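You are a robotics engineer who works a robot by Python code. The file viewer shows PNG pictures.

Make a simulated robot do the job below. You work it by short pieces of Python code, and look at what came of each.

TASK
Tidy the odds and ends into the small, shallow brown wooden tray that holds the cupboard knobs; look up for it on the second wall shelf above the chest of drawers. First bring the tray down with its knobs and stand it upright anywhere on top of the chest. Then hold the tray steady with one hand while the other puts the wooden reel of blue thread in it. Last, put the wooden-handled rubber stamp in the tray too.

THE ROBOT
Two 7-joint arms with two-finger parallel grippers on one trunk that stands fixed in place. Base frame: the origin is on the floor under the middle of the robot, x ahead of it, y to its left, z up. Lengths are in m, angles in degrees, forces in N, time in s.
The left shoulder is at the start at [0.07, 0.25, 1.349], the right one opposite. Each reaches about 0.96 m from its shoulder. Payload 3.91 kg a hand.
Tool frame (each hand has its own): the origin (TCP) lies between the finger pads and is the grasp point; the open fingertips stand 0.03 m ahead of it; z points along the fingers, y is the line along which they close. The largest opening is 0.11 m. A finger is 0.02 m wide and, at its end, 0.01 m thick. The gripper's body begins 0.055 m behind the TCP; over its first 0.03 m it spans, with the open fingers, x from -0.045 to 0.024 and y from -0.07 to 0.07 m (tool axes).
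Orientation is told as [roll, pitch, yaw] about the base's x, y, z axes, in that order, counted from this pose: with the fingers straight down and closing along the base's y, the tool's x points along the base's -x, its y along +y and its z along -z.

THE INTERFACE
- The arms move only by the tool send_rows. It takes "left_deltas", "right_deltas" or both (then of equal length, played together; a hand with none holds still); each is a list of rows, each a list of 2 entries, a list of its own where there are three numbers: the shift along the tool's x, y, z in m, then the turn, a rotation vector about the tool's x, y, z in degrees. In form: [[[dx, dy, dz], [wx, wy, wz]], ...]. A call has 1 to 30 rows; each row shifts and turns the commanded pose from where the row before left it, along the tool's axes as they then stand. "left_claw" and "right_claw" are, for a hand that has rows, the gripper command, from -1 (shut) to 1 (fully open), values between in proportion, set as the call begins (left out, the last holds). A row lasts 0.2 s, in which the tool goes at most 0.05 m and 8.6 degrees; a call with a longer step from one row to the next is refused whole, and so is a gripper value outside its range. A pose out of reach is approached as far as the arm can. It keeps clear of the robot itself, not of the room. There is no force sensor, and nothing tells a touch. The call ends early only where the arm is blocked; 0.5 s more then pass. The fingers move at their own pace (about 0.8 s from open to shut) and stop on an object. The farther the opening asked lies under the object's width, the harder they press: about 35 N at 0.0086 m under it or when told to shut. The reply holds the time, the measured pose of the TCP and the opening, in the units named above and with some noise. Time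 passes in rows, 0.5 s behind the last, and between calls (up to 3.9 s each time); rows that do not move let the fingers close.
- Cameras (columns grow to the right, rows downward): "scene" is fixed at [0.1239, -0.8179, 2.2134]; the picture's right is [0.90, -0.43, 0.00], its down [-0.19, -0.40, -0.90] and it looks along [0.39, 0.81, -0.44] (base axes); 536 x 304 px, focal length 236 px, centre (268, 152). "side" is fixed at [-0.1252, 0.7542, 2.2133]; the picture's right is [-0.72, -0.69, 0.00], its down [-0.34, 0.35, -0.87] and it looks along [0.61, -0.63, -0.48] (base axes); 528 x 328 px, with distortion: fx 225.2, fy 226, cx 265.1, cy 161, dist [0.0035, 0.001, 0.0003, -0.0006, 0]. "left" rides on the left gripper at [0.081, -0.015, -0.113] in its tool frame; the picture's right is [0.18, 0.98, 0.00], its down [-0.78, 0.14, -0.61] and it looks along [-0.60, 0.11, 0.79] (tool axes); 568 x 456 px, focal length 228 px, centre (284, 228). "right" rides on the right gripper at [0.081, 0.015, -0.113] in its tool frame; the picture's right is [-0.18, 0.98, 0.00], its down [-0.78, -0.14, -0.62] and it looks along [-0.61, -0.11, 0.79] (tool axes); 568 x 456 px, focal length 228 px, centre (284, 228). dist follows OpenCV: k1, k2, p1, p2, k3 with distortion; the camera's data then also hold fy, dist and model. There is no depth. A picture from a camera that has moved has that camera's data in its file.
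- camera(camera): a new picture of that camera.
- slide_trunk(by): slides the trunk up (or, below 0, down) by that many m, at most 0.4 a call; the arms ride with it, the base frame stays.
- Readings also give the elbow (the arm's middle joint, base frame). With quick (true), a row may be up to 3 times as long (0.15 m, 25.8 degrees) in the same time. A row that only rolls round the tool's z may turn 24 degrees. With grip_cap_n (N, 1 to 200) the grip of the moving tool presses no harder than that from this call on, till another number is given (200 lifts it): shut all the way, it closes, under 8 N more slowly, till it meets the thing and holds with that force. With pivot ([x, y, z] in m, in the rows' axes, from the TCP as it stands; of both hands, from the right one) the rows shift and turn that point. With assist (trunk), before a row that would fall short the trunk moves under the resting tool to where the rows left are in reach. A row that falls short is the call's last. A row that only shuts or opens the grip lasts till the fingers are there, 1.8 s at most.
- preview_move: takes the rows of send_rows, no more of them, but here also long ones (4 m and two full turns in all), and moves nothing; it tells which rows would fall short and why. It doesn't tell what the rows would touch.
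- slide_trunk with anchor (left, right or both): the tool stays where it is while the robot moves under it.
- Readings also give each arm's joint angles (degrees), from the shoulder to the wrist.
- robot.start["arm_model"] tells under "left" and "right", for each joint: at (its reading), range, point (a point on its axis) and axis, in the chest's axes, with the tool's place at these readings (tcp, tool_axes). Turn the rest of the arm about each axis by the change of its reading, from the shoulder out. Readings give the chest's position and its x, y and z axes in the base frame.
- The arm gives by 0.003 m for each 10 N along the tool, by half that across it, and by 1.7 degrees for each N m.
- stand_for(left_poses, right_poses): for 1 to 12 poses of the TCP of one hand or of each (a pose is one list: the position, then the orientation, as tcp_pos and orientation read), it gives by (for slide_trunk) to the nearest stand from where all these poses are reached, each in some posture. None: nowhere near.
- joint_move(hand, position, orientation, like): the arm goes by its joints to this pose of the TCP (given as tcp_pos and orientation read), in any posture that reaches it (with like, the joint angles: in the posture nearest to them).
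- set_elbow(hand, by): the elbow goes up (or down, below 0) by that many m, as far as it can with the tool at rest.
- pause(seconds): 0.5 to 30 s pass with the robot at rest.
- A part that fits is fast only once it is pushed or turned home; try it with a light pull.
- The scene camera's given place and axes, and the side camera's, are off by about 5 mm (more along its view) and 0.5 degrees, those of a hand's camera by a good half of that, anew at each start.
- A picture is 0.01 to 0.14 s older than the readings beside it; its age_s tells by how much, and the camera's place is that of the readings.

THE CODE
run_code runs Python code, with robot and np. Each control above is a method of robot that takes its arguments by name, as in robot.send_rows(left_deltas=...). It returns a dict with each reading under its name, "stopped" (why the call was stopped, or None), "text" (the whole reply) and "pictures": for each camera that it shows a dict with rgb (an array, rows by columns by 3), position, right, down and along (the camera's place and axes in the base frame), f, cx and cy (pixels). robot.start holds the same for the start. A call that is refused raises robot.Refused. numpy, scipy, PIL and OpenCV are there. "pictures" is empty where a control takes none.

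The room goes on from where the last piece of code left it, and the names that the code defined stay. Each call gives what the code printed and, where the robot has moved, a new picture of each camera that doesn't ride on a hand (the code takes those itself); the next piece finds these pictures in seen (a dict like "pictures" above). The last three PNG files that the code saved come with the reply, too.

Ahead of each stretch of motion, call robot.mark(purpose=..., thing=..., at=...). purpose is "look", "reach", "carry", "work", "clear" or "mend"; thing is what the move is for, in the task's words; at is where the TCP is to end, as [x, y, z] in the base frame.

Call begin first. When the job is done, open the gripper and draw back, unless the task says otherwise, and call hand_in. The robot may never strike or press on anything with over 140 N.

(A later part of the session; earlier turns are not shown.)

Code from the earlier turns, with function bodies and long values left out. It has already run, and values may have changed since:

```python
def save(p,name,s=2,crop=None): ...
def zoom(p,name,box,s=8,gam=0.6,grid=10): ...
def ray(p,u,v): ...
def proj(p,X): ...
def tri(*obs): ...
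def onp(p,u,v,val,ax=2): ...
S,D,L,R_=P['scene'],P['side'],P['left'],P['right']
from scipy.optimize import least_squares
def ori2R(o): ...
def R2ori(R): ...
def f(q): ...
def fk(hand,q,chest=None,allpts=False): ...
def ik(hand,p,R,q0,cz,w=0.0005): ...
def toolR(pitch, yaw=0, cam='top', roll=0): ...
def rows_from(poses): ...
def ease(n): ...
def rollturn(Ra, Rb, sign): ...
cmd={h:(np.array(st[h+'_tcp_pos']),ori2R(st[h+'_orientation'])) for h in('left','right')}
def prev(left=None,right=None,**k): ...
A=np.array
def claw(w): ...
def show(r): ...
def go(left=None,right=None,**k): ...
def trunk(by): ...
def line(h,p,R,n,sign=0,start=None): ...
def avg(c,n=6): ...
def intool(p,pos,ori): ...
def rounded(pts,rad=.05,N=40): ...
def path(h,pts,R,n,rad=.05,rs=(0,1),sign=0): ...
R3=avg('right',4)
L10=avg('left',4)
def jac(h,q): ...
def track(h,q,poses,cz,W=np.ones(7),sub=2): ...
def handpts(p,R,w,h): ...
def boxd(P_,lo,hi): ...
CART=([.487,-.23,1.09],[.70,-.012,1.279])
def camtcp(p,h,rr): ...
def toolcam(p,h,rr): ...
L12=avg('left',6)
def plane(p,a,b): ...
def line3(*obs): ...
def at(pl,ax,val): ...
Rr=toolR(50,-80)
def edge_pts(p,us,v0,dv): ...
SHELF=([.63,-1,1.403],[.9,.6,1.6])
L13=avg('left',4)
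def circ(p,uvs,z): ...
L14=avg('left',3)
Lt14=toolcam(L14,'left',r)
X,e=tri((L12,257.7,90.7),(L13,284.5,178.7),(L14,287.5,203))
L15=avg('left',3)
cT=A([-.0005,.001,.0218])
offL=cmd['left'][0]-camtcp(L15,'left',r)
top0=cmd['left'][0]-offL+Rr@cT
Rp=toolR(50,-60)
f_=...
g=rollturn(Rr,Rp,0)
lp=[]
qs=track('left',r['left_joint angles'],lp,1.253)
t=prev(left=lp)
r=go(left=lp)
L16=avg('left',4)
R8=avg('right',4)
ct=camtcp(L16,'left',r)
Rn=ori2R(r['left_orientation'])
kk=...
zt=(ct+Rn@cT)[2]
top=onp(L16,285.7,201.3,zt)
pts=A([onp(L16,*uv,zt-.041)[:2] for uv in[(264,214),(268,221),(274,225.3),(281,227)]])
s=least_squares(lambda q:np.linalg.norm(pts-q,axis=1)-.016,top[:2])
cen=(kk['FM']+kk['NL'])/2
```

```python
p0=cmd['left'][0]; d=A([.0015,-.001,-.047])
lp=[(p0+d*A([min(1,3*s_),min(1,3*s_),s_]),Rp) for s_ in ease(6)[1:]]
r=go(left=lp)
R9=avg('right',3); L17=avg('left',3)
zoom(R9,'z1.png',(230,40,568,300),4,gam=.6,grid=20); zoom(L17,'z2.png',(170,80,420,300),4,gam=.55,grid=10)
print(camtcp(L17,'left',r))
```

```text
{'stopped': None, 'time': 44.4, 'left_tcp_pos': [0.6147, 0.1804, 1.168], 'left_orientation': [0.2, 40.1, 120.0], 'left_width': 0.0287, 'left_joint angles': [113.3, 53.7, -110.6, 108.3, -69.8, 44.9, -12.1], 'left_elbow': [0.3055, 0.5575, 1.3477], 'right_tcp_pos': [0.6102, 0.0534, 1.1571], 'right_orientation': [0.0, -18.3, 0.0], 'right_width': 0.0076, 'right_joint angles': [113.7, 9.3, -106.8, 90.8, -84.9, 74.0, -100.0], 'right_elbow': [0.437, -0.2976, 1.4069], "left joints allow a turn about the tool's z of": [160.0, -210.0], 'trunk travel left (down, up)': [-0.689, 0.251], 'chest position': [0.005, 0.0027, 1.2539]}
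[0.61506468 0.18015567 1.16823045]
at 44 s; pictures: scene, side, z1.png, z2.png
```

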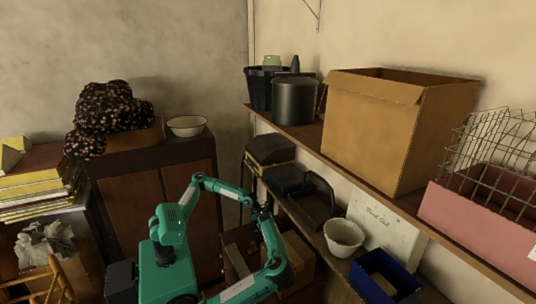

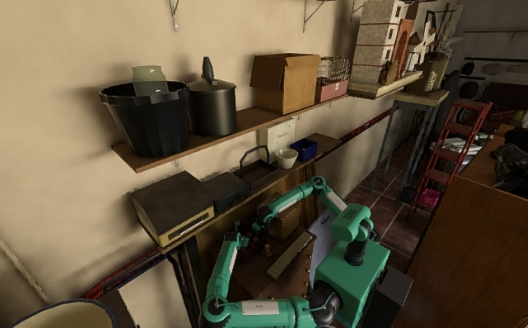

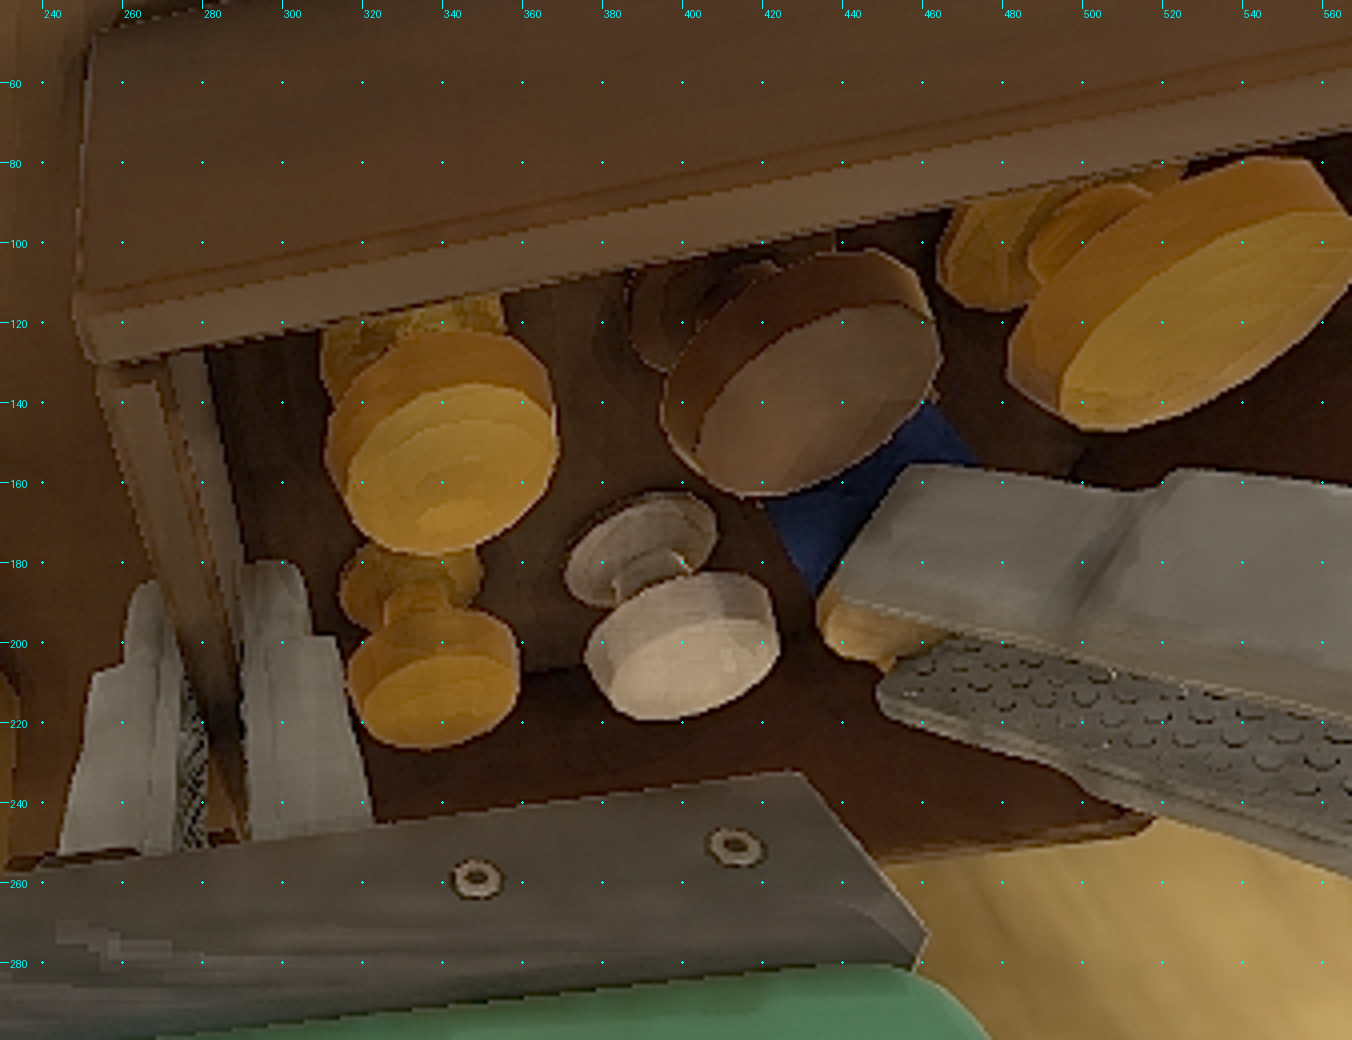

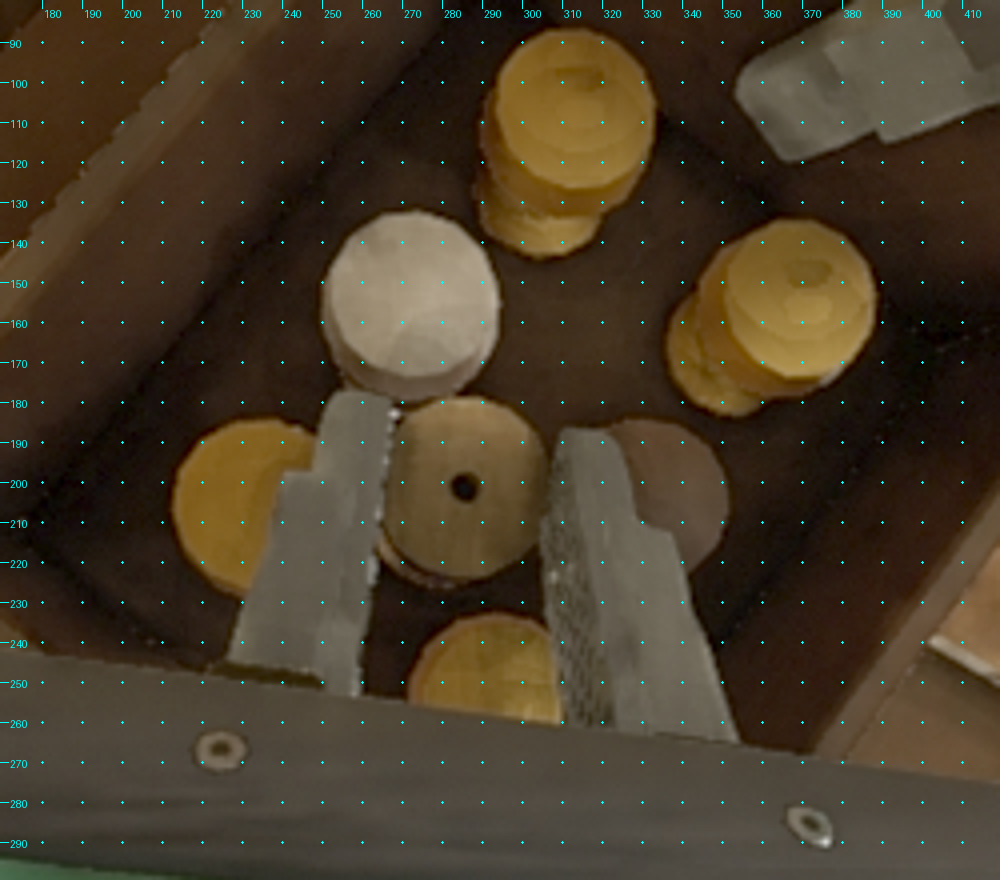

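```python
robot.mark(purpose='clear',thing='wooden reel of blue thread, now in the tray',at=[.617,.18,1.19])
p0=cmd['left'][0]
lp=[(p0,Rp)]*4+[(p0+A([0,0,dz]),Rp) for dz in(.005,.014,.02)]
r=go(left=lp,left_claw=claw(.038))
R10=avg('right',3); L18=avg('left',5)
zoom(R10,'z1.png',(230,40,568,300),4,gam=.6,grid=20); zoom(L18,'z2.png',(170,60,568,320),3,gam=.55,grid=20)
for z in (1.102,1.105,1.108):
    c=[onp(L16,*uv,z) for uv in[(387.5,211.5),(374,236),(417.5,258.5)]]; print(z,c,np.linalg.norm(c[0]-c[1]).round(4),np.linalg.norm(c[1]-c[2]).round(4))
print('stamp top',tri((L16,440.3,235.7),(L12,550.5,150.5)),tri((L16,440.3,235.7),(L12,550.5,150.5),(R_,411.8,11.7),(R3,555,37.5)))
zoom(L12,'z3.png',(440,115,568,200),10,gam=.6,grid=10)
```

```text
{'stopped': None, 'time': 46.3, 'left_tcp_pos': [0.6149, 0.1814, 1.1885], 'left_orientation': [0.1, 40.0, 120.1], 'left_width': 0.0379, 'left_joint angles': [114.5, 53.6, -109.2, 107.6, -68.3, 47.2, -12.2], 'left_elbow': [0.3036, 0.5628, 1.3526], 'right_tcp_pos': [0.6102, 0.0534, 1.1571], 'right_orientation': [0.0, -18.3, 0.0], 'right_width': 0.0076, 'right_joint angles': [113.8, 9.3, -106.8, 90.8, -85.0, 74.0, -100.0], 'right_elbow': [0.437, -0.2976, 1.4069], "left joints allow a turn about the tool's z of": [160.0, -210.0], 'trunk travel left (down, up)': [-0.689, 0.251], 'chest position': [0.005, 0.0026, 1.2538]}
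1.102 [array([0.5181, 0.0827, 1.102 ]), array([0.5139, 0.1159, 1.102 ]), array([0.4547, 0.1037, 1.102 ])] 0.0335 0.0604
1.105 [array([0.5193, 0.0841, 1.105 ]), array([0.5152, 0.1169, 1.105 ]), array([0.4567, 0.1048, 1.105 ])] 0.0331 0.0597
1.108 [array([0.5206, 0.0854, 1.108 ]), array([0.5165, 0.1178, 1.108 ]), array([0.4587, 0.1059, 1.108 ])] 0.0327 0.059
stamp top (array([0.4881, 0.0947, 1.1603]), [0.0, 0.0]) (array([0.4899, 0.0945, 1.1602]), [0.0017, 0.0018, 0.0025, 0.002])
at 46 s; pictures: scene, side, z1.png, z2.png, z3.png
```

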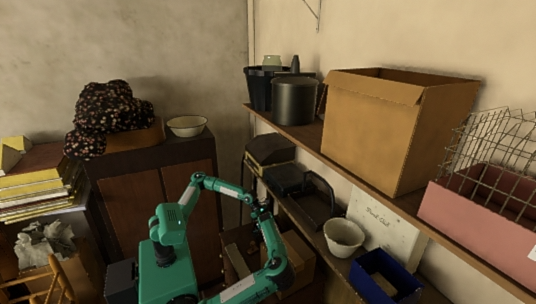

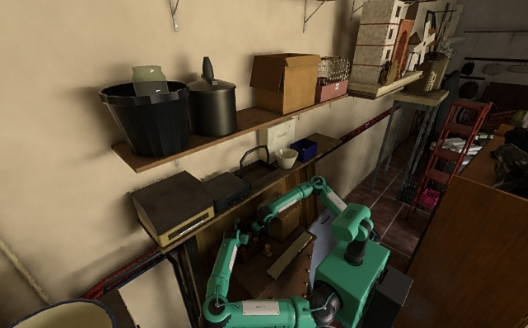

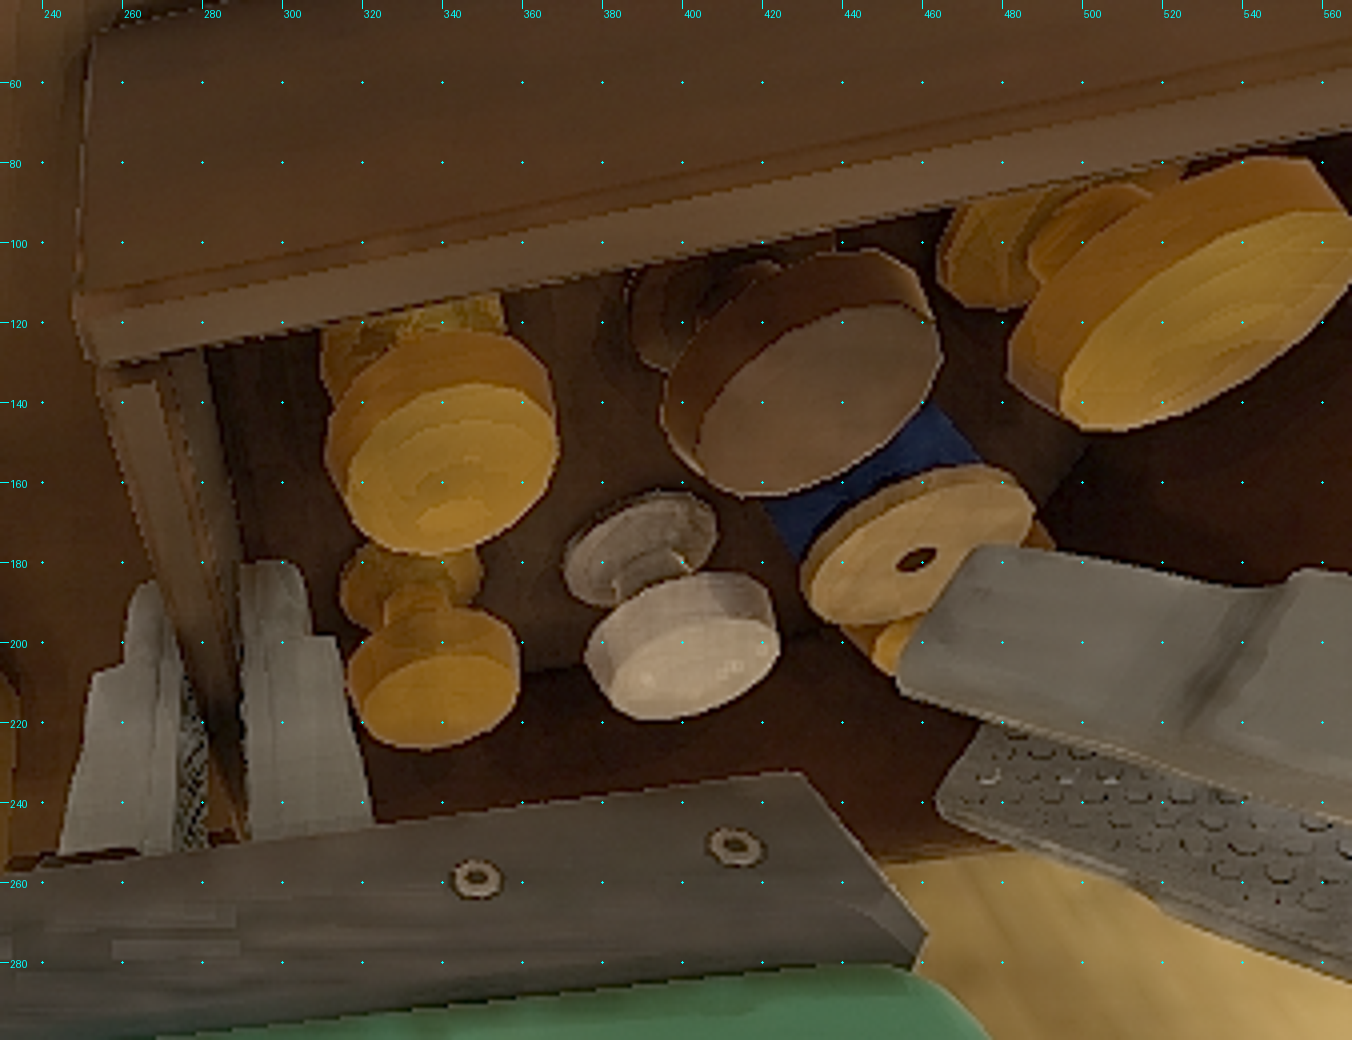

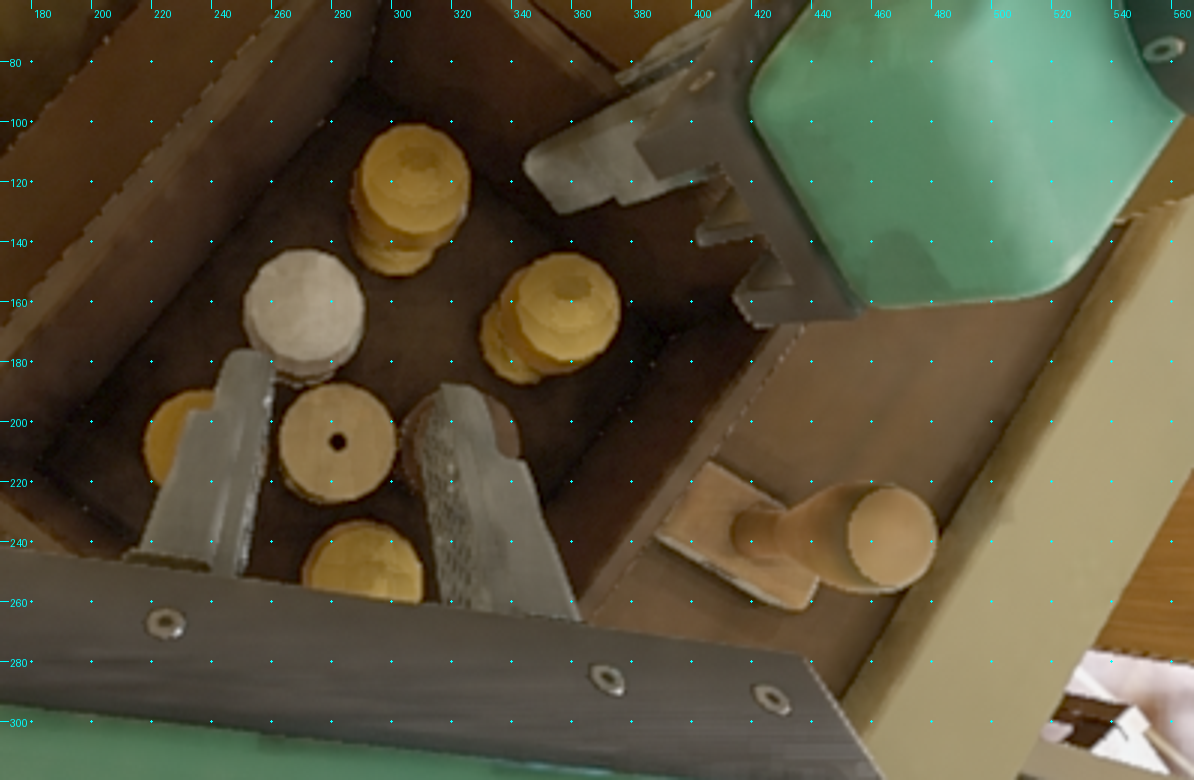

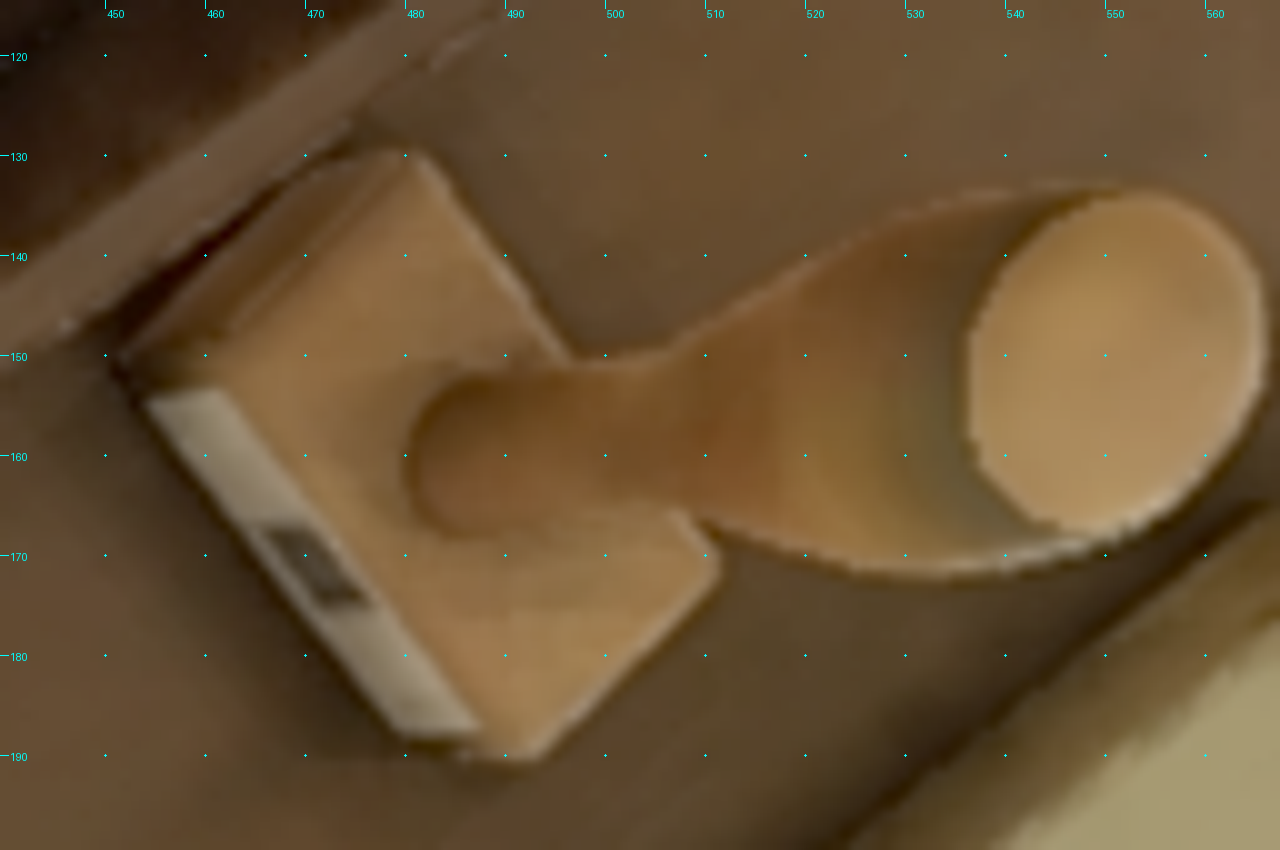

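```python
print(tri((L16,387.5,211.5),(L12,481,129)),tri((L16,417.5,258.5),(L12,491.5,190.5)),tri((L18,406,213),(L12,481,129),(R_,389.7,42.3),(R3,504.5,52)))
for z in (1.105,1.108,1.111):
    c=A([onp(L12,*uv,z) for uv in[(481,128.5),(459.5,150),(491.5,191.5),(512,171)]])
    print(z,c[:,:2].tolist(),[np.linalg.norm(c[i]-c[(i+1)%4]).round(4) for i in range(4)],c.mean(0).round(4),np.degrees(np.arctan2(*(c[0]+c[1]-c[2]-c[3])[[1,0]])).round(1))
print('block low edge',onp(L12,451,150,1.095),onp(L12,479,189,1.095))
print('handle top dia',np.linalg.norm(onp(L16,440,221,1.16)-onp(L16,440,250.5,1.16)),'max',np.linalg.norm(onp(L16,431,219.7,1.15)-onp(L16,433,252.3,1.15)))
print('reel now',tri((L18,282.3,206.7),(R10,458.5,179.2)))
print('FR',tri((L18,308.3,119),(L17,313.3,106.3),(L16,301.5,130.5),(L10,465.2,179.5)),'NR',tri((L18,359,162),(L17,369.7,154),(L16,346.5,168),(L10,473.3,251)))
print([onp(L18,*uv,1.1365) for uv in[(308.3,119),(359,162),(271,161)]])
```

```text
(array([0.5192, 0.0843, 1.1056]), [0.0003, 0.0003]) (array([0.4574, 0.1054, 1.1068]), [0.0005, 0.0005]) (array([0.5211, 0.0853, 1.1086]), [0.0057, 0.0018, 0.0049, 0.0027])
1.105 [[0.5192, 0.0833], [0.5142, 0.1135], [0.4547, 0.104], [0.4599, 0.074]] [np.float64(0.0306), np.float64(0.0603), np.float64(0.0304), np.float64(0.06)] [0.487  0.0937 1.105 ] 9.0
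1.108 [[0.5202, 0.0862], [0.5153, 0.116], [0.4566, 0.1066], [0.4617, 0.0771]] [np.float64(0.0302), np.float64(0.0594), np.float64(0.0299), np.float64(0.0592)] [0.4884 0.0965 1.108 ] 9.0
1.111 [[0.5212, 0.0892], [0.5164, 0.1186], [0.4585, 0.1093], [0.4636, 0.0801]] [np.float64(0.0298), np.float64(0.0586), np.float64(0.0296), np.float64(0.0583)] [0.4899 0.0993 1.111 ] 9.1
block low edge [0.5162 0.1131 1.095 ] [0.4599 0.1062 1.095 ]
handle top dia 0.02736000730994056 max 0.03162846818927531
reel now (array([0.6205, 0.1661, 1.1385]), [0.0007, 0.0007])
FR (array([0.65  , 0.091 , 1.1348]), [0.0007, 0.0005, 0.001, 0.0007]) NR (array([0.5917, 0.0912, 1.1349]), [0.0009, 0.0006, 0.0013, 0.0008])
[array([0.6491, 0.0921, 1.1365]), array([0.5911, 0.0923, 1.1365]), array([0.6513, 0.1418, 1.1365])]
at 46 s; pictures: none, as the robot has not moved
```

```python
from scipy.spatial import cKDTree
def cloud(h,p,R,w,q):
    sy=1 if h=='right' else -1
    P_=[[x,y,z] for x in np.linspace(-.045,.024,5) for y in np.linspace(-.056,.056,7) for z in np.linspace(-.055,-.11,4)]
    P_+=[[x,y,z] for x in(-.01,.01) for y in(-w/2-.012,w/2+.012) for z in np.linspace(.03,-.05,6)]
    P_+=[[.081+a,sy*.015+b,-.113+c] for a in(-.02,0,.022) for b in(-.02,0,.02) for c in(-.03,-.01,.012)]
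    P_=A(P_)@R.T+p; pts=fk(h,q,[.004,0,1.253],True)[2]
    cap=np.r_[np.linspace(pts[3],pts[5],25),np.linspace(pts[5],p-.11*R[:,2],5)]
    return np.r_[P_,cap],np.r_[np.zeros(len(P_)),np.full(len(cap),.042)]
def check(lp,rp,wl,wr,rr):
    ql=track('left',rr['left_joint angles'],lp,1.253); qr=track('right',rr['right_joint angles'],rp,1.253); out=[]
    for (pl_,Rl_),(pr_,Rr_),a,b in zip(lp,rp,ql,qr):
        c1,r1=cloud('left',pl_,Rl_,wl,a); c2,r2=cloud('right',pr_,Rr_,wr,b)
        dm=(np.linalg.norm(c1[:,None]-c2[None],axis=2)-r1[:,None]-r2[None]).min()
        bd=lambda c,r_,B:(np.linalg.norm(np.maximum(0,np.maximum(A(B[0])-c,c-A(B[1]))),axis=1)-r_).min()
        out.append([dm,bd(c1,r1,SHELF),bd(c2,r2,SHELF),bd(c2,r2,CART)])
    print('hands, L-shelf, R-shelf, R-carton\n',A(out).round(3)); print(ql[-1].round(0),qr[-1].round(0)); return A(out)
offL=cmd['left'][0]-camtcp(L18,'left',r); print(offL)
Rs=toolR(50,-90); T=A([.6207,.087,1.120])
ins=T-.03*Rs[:,2]-.002*Rs[:,1]+offL; preins=ins-.04*Rs[:,2]
Rw=toolR(72,-40,cam='under')
rp=[cmd['right']]*2+path('right',[(.602,.055,1.205),(.53,.07,1.232),(.48,.10,1.228)],Rw,11,rad=[.02,.03],rs=(.45,1))
lp=[cmd['left']]*7+line('left',preins,Rs,8)
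rp+=[rp[-1]]*(len(lp)-len(rp))
o=check(lp,rp,.01,.02,r); print([p.round(3) for p,_ in rp[:13]]); print(prev(left=lp,right=rp))
```

```text
[0.00240905 0.00111599 0.00050095]
hands, L-shelf, R-shelf, R-carton
 [[0.057 0.039 0.059 0.009]
 [0.057 0.039 0.059 0.009]
 [0.06  0.039 0.056 0.009]
 [0.059 0.039 0.05  0.01 ]
 [0.058 0.039 0.049 0.011]
 [0.057 0.039 0.058 0.014]
 [0.057 0.039 0.073 0.018]
 [0.057 0.039 0.085 0.021]
 [0.057 0.041 0.09  0.026]
 [0.056 0.044 0.098 0.033]
 [0.056 0.042 0.107 0.041]
 [0.059 0.04  0.117 0.052]
 [0.062 0.039 0.121 0.059]
 [0.064 0.04  0.121 0.059]
 [0.066 0.042 0.121 0.059]]
[ 103.   44. -100.   93.  -51.   61.  -50.] [ 126.   -1. -104.   94.  -68.   87.  -52.]
[array([0.612, 0.053, 1.156]), array([0.612, 0.053, 1.156]), array([0.611, 0.053, 1.163]), array([0.607, 0.054, 1.179]), array([0.601, 0.055, 1.198]), array([0.588, 0.058, 1.21 ]), array([0.57 , 0.062, 1.217]), array([0.552, 0.065, 1.223]), array([0.535, 0.071, 1.228]), array([0.517, 0.078, 1.23 ]), array([0.501, 0.088, 1.23 ]), array([0.486, 0.096, 1.228]), array([0.48 , 0.1  , 1.228])]
every row is in reach
at 46 s; pictures: scene, side
```

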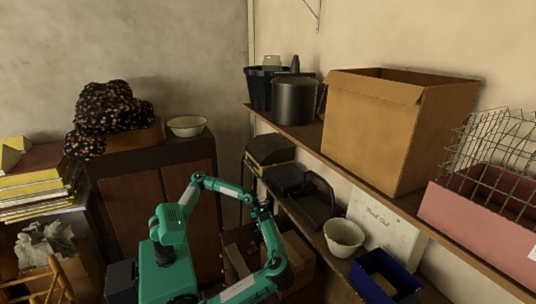

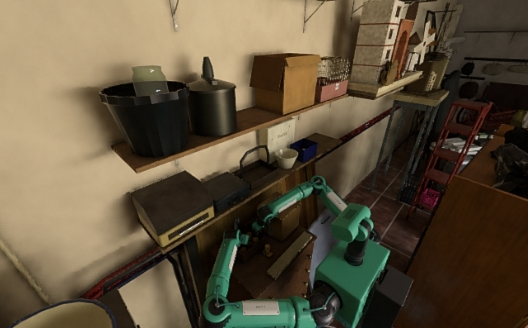

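```python
rp=[rp[0]]+rp; lp=[lp[0]]+lp
robot.mark(purpose='reach',thing='rubber stamp (right hand); the two knobs where it is to stand (left hand)',at=[.488,.10,1.172])
r=go(left=lp,right=rp,left_claw=-1,right_claw=claw(.021))
L19=avg('left',5); R11=avg('right',5)
zoom(L19,'z1.png',(170,60,420,280),5,gam=.55,grid=10); zoom(R11,'z2.png',(0,0,568,300),2,gam=.6,grid=20)
print(camtcp(L19,'left',r),cmd['left'][0],camtcp(R11,'right',r),cmd['right'][0])
```

```text
{'stopped': None, 'time': 51.8, 'left_tcp_pos': [0.622, 0.1313, 1.1743], 'left_orientation': [0.0, 40.1, 89.9], 'left_width': 0.0, 'left_joint angles': [103.8, 44.8, -99.5, 94.6, -51.2, 60.5, -49.3], 'left_elbow': [0.3591, 0.5187, 1.3206], 'right_tcp_pos': [0.4796, 0.1014, 1.2298], 'right_orientation': [-0.1, -18.2, -39.7], 'right_width': 0.0209, 'right_joint angles': [126.7, -0.9, -102.8, 95.0, -68.1, 87.4, -51.0], 'right_elbow': [0.392, -0.2224, 1.4865], "left joints allow a turn about the tool's z of": [130.0, -250.0], "right joints allow a turn about the tool's z of": [210.0, -120.0], 'trunk travel left (down, up)': [-0.689, 0.251], 'chest position': [0.0048, 0.003, 1.2538]}
[0.62258113 0.13119886 1.17408987] [0.62510905 0.13311112 1.17412407] [0.47954481 0.09931623 1.23017732] [0.48  0.1   1.228]
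at 52 s; pictures: scene, side, z1.png, z2.png
```

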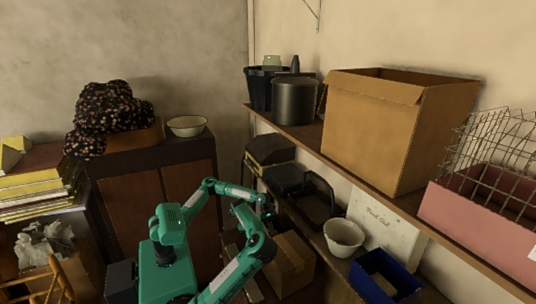

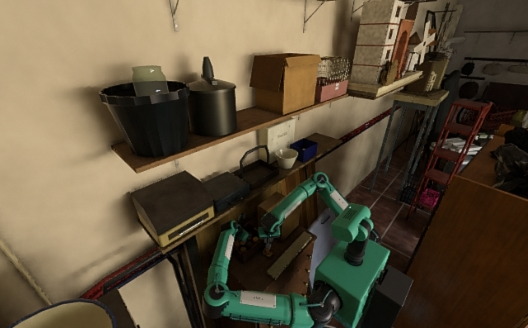

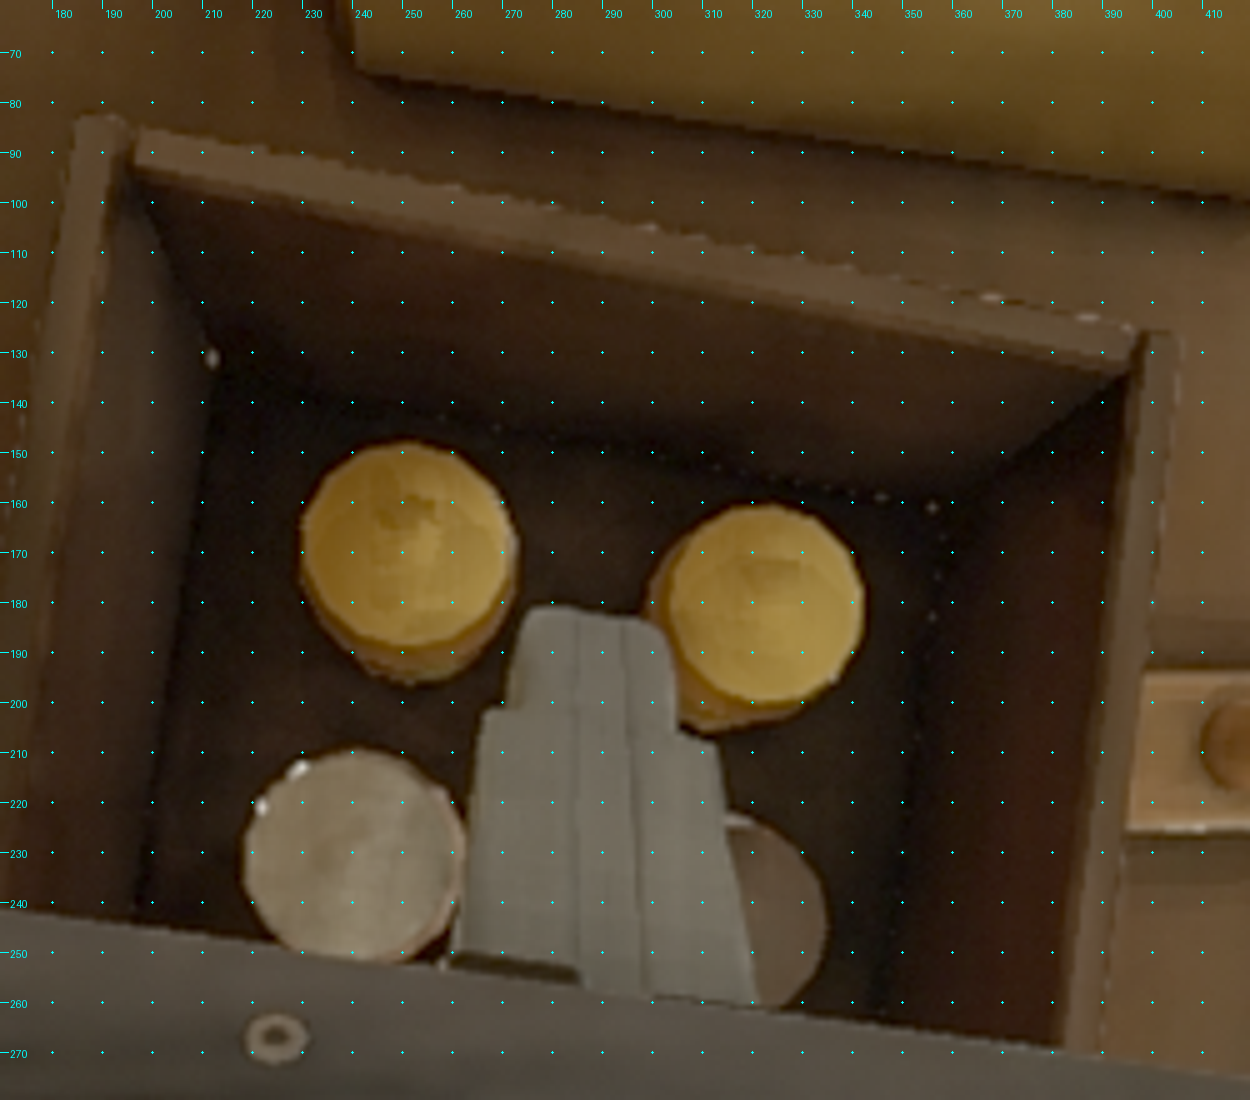

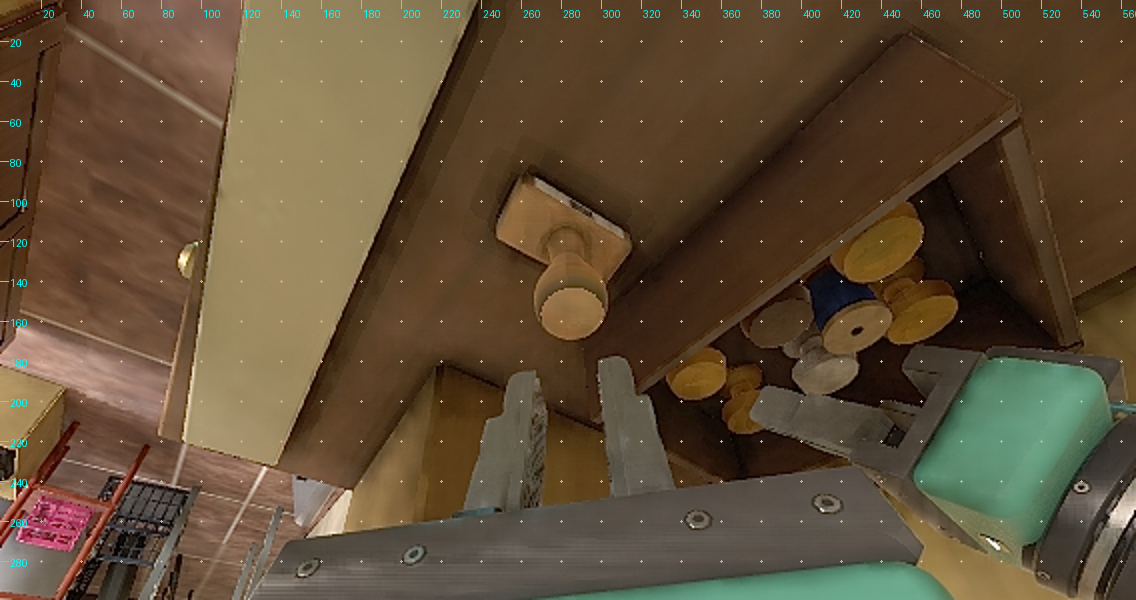

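```python
ct=camtcp(L19,'left',r); Rn=ori2R(r['left_orientation'])
a,b=onp(L19,251,168,1.1355),onp(L19,322.7,180.3,1.1355); print(a,b)
zt=(ct+Rn@A([.01,0,.03]))[2]; tipmid=onp(L19,289.5,182,zt); print('tip mid',tipmid, onp(L19,274,183,zt),onp(L19,302.5,187,zt))
dx=(a[0]+b[0])/2-tipmid[0]; dy=((a[1]+b[1])/2-.004)-(ct+Rn@A([0,0,.03]))[1]; dz=1.120-(ct+Rn@A([0,0,.03]))[2]; print(dx,dy,dz)
assert abs(dx)<.004
p0=cmd['left'][0]; d=A([dx,dy,dz])
robot.mark(purpose='work',thing='ease two knobs apart in the tray to make room for the rubber stamp',at=[float(x) for x in p0+d])
lp=[(p0+d*A([min(1,3*s_),s_,s_]),Rs) for s_ in ease(6)[1:]]
r=go(left=lp)
L20=avg('left',3); zoom(L20,'z1.png',(170,60,420,280),4,gam=.55,grid=10); R12=avg('right',3); zoom(R12,'z2.png',(300,80,500,260),5,gam=.6,grid=10)
```

```text
[0.6497 0.0913 1.1355] [0.592  0.0917 1.1355]
tip mid [0.6208 0.1029 1.1576] [0.6314 0.1053 1.1576] [0.6113 0.1049 1.1576]
4.999999999999449e-05 -0.02437518026666005 -0.03114222565799185
{'stopped': None, 'time': 53.5, 'left_tcp_pos': [0.6244, 0.1086, 1.1423], 'left_orientation': [0.0, 40.1, 89.9], 'left_width': 0.0, 'left_joint angles': [101.2, 42.5, -100.4, 95.2, -53.6, 56.5, -48.0], 'left_elbow': [0.3747, 0.5069, 1.3107], 'right_tcp_pos': [0.4798, 0.1011, 1.2298], 'right_orientation': [-0.1, -18.2, -39.7], 'right_width': 0.0209, 'right_joint angles': [126.7, -0.9, -102.8, 94.9, -68.1, 87.4, -51.1], 'right_elbow': [0.392, -0.2224, 1.4865], "left joints allow a turn about the tool's z of": [130.0, -250.0], 'trunk travel left (down, up)': [-0.689, 0.251], 'chest position': [0.0049, 0.0028, 1.2538]}
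at 53 s; pictures: scene, side, z1.png, z2.png
```

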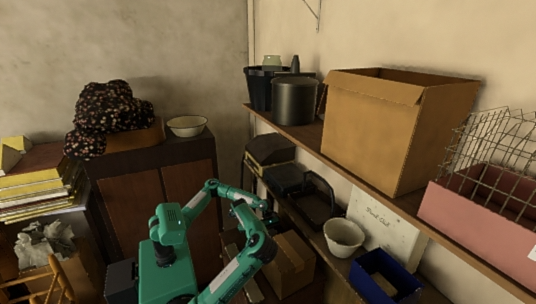

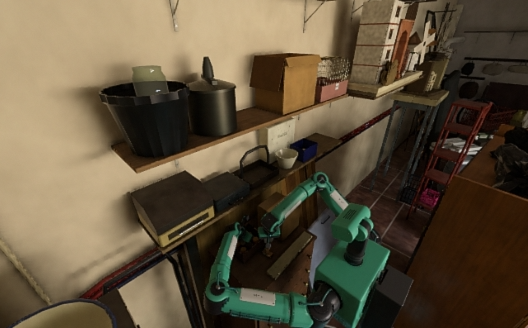

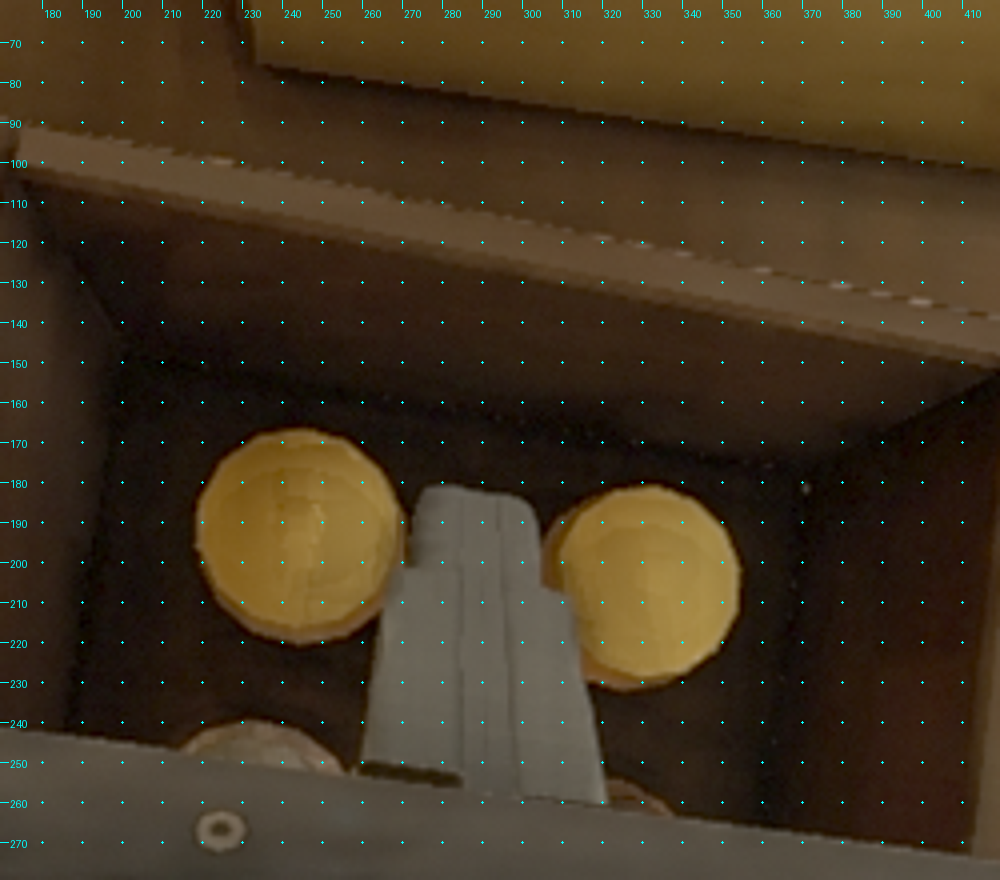

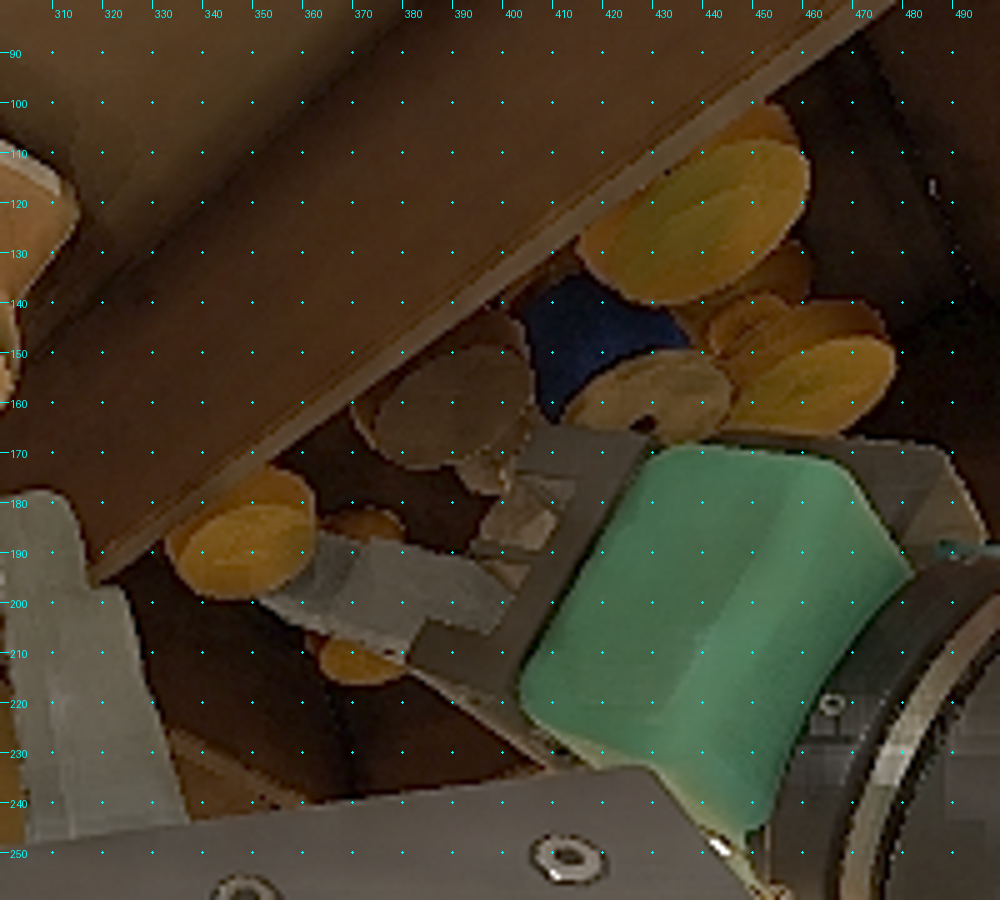

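```python
r=go(left=[cmd['left']],left_claw=claw(.02))
L21=avg('left',4); zoom(L21,'z1.png',(170,110,420,280),5,gam=.5,grid=10); R13=avg('right',3); zoom(R13,'z2.png',(300,140,430,240),8,gam=.55,grid=10)
```

```text
{'stopped': None, 'time': 54.1, 'left_tcp_pos': [0.6247, 0.1087, 1.1421], 'left_orientation': [-0.1, 40.1, 89.9], 'left_width': 0.0199, 'left_joint angles': [101.1, 42.5, -100.3, 95.1, -53.5, 56.5, -48.1], 'left_elbow': [0.371, 0.5068, 1.3129], 'right_tcp_pos': [0.4798, 0.1011, 1.2298], 'right_orientation': [-0.1, -18.2, -39.7], 'right_width': 0.0209, 'right_joint angles': [126.7, -0.9, -102.8, 94.9, -68.1, 87.4, -51.1], 'right_elbow': [0.392, -0.2224, 1.4865], "left joints allow a turn about the tool's z of": [130.0, -250.0], 'trunk travel left (down, up)': [-0.689, 0.251], 'chest position': [0.0049, 0.0028, 1.2538]}
at 54 s; pictures: scene, side, z1.png, z2.png
```

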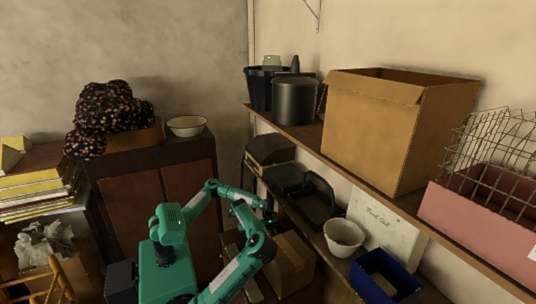

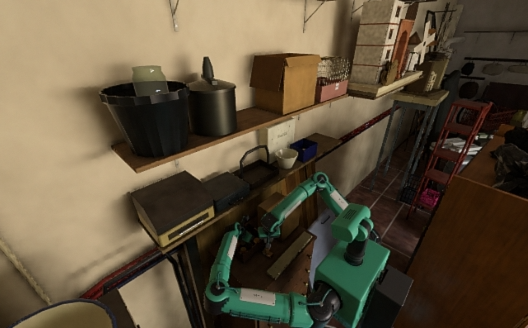

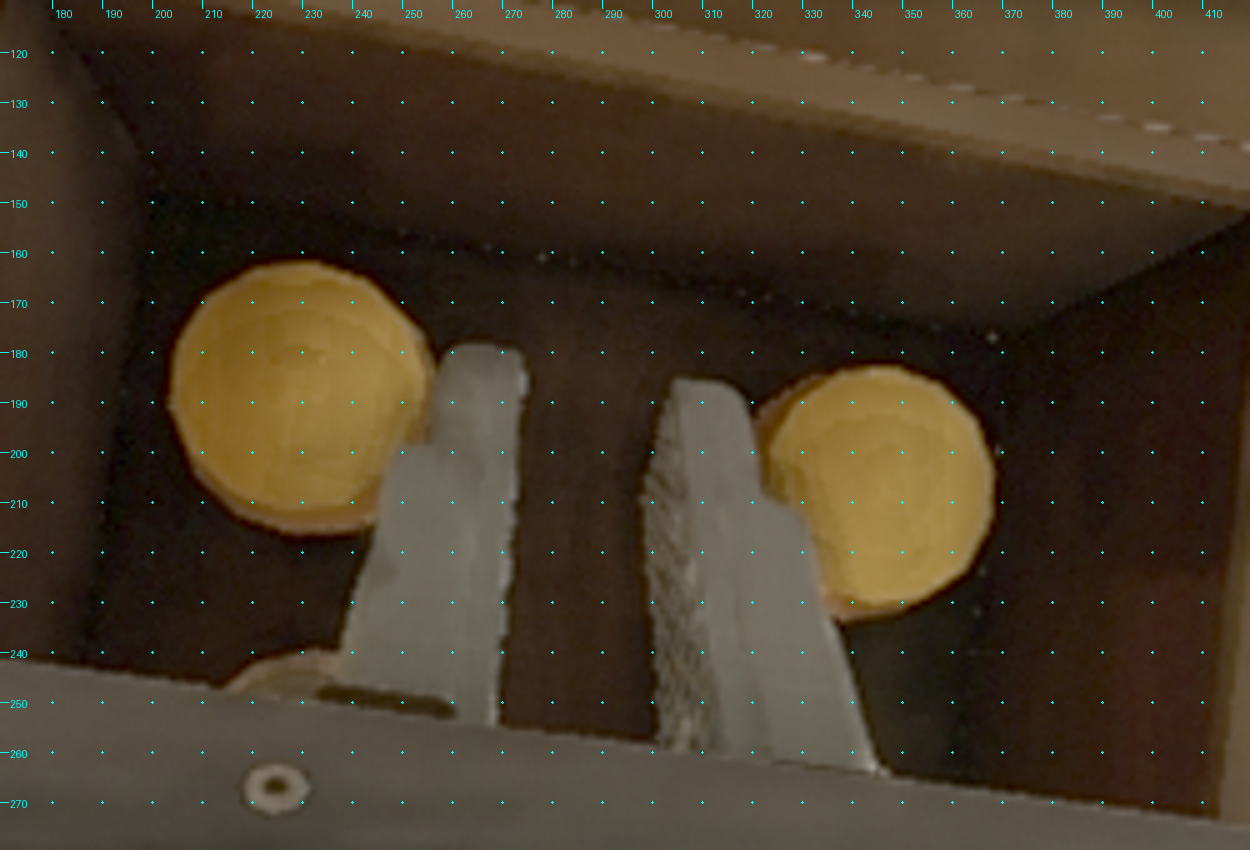

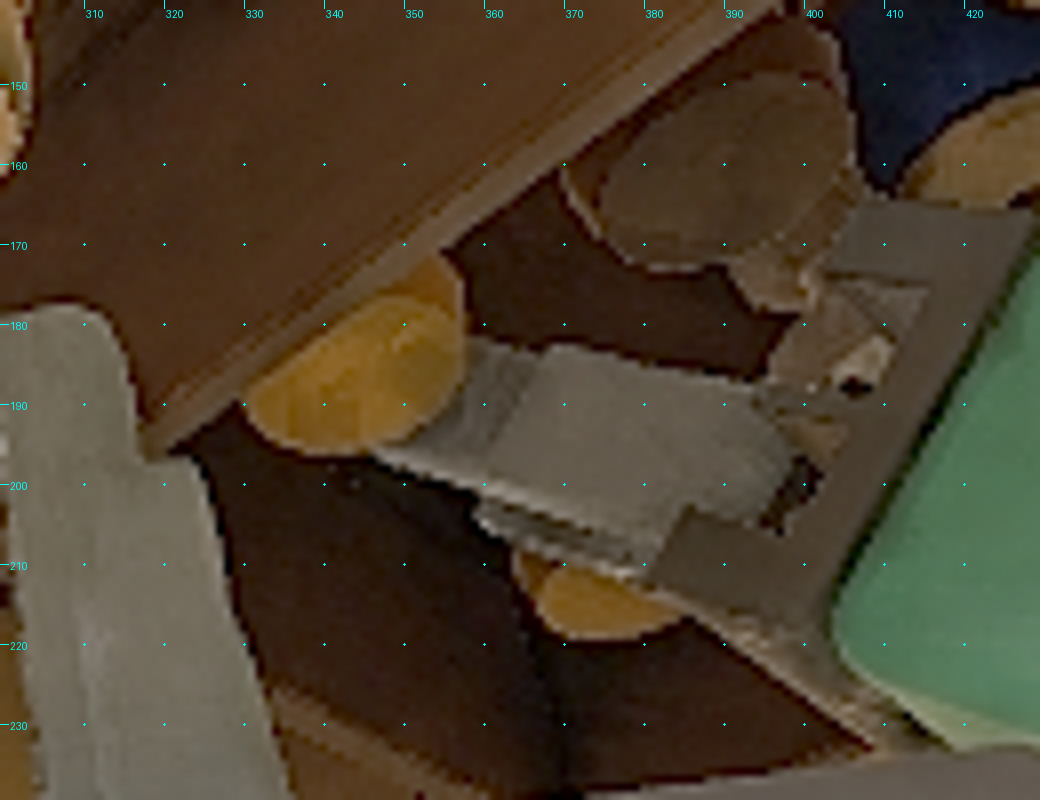

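```python
print('knobs',onp(L21,229.5,187.5,1.1355),onp(L21,346,207,1.1355))
print('stamp top',tri((R13,285.3,156.3),(L16,440.3,235.7),(L12,550.5,150.5)),onp(R13,285.3,156.3,1.160),tri((R13,285.3,156.3),(R3,555,37.5),(R_,411.8,11.7)))
H=onp(R13,285.3,156.3,1.160); offR=cmd['right'][0]-camtcp(R13,'right',r); print(offR)
Rk=toolR(72,-71,cam='under')
grS=H-[0,0,.011]-.017*Rk[:,2]-.0019*Rk[:,1]+offR; preS=grS-.04*Rk[:,2]; print(grS,preS)
p0=cmd['left'][0]
lp=path('left',[p0-.045*Rs[:,2],(.605,.22,1.206),(.575,.31,1.215)],toolR(50,-62),12,rad=[.02,.03],rs=(.2,.7))
rp=[cmd['right']]*5+line('right',preS,Rk,7)
o=check(lp,rp,.02,.046,r); print([p.round(3) for p,_ in lp]); t=prev(left=lp,right=rp); print(t)
assert t.startswith('every') and o[:,:3].min()>.012
robot.mark(purpose='reach',thing='wooden-handled rubber stamp (left hand draws out of the tray)',at=[float(x) for x in grS])
r=go(left=lp,right=rp,right_claw=claw(.046))
R14=avg('right',5); L22=avg('left',5)
zoom(R14,'z1.png',(200,60,400,260),5,gam=.6,grid=10); zoom(L22,'z2.png',(150,0,568,300),3,gam=.55,grid=20)
```

```text
knobs [0.6579 0.0908 1.1355] [0.5813 0.0916 1.1355]
stamp top (array([0.489 , 0.0962, 1.1615]), [0.0008, 0.0008, 0.0001]) [0.4897 0.0964 1.16  ] (array([0.4917, 0.0953, 1.1572]), [0.0007, 0.0004, 0.001])
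[ 0.00015519  0.00098377 -0.00207732]
[0.4863484  0.10173227 1.16309064] [0.48232416 0.11341953 1.2011329 ]
hands, L-shelf, R-shelf, R-carton
 [[0.055 0.067 0.121 0.059]
 [0.061 0.053 0.121 0.059]
 [0.068 0.039 0.121 0.059]
 [0.067 0.032 0.121 0.059]
 [0.069 0.032 0.121 0.059]
 [0.069 0.027 0.12  0.061]
 [0.069 0.022 0.12  0.066]
 [0.072 0.021 0.119 0.072]
 [0.083 0.023 0.12  0.078]
 [0.078 0.027 0.121 0.085]
 [0.07  0.031 0.123 0.091]
 [0.066 0.033 0.124 0.094]]
[ 115.   70. -105.  107.  -61.   61.  -30.] [ 125.   -7. -108.   86.  -60.   90.  -26.]
[array([0.625, 0.114, 1.149]), array([0.625, 0.125, 1.163]), array([0.624, 0.142, 1.177]), array([0.619, 0.162, 1.186]), array([0.614, 0.182, 1.193]), array([0.609, 0.202, 1.2  ]), array([0.603, 0.223, 1.205]), array([0.597, 0.244, 1.208]), array([0.59 , 0.265, 1.21 ]), array([0.583, 0.286, 1.213]), array([0.577, 0.303, 1.214]), array([0.575, 0.31 , 1.215])]
every row is in reach
{'stopped': None, 'time': 57.0, 'left_tcp_pos': [0.573, 0.3093, 1.2134], 'left_orientation': [0.1, 39.9, 118.0], 'left_width': 0.0199, 'left_joint angles': [115.7, 70.7, -104.3, 108.5, -61.1, 60.6, -28.4], 'left_elbow': [0.2063, 0.6227, 1.3147], 'right_tcp_pos': [0.4823, 0.1133, 1.2025], 'right_orientation': [0.1, -18.2, -71.5], 'right_width': 0.0456, 'right_joint angles': [126.0, -6.6, -108.2, 87.4, -59.6, 89.3, -25.3], 'right_elbow': [0.3943, -0.1846, 1.4835], "left joints allow a turn about the tool's z of": [140.0, -210.0], "right joints allow a turn about the tool's z of": [120.0, -150.0], 'trunk travel left (down, up)': [-0.689, 0.251], 'chest position': [0.0042, 0.0027, 1.2543]}
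at 57 s; pictures: scene, side, z1.png, z2.png
```

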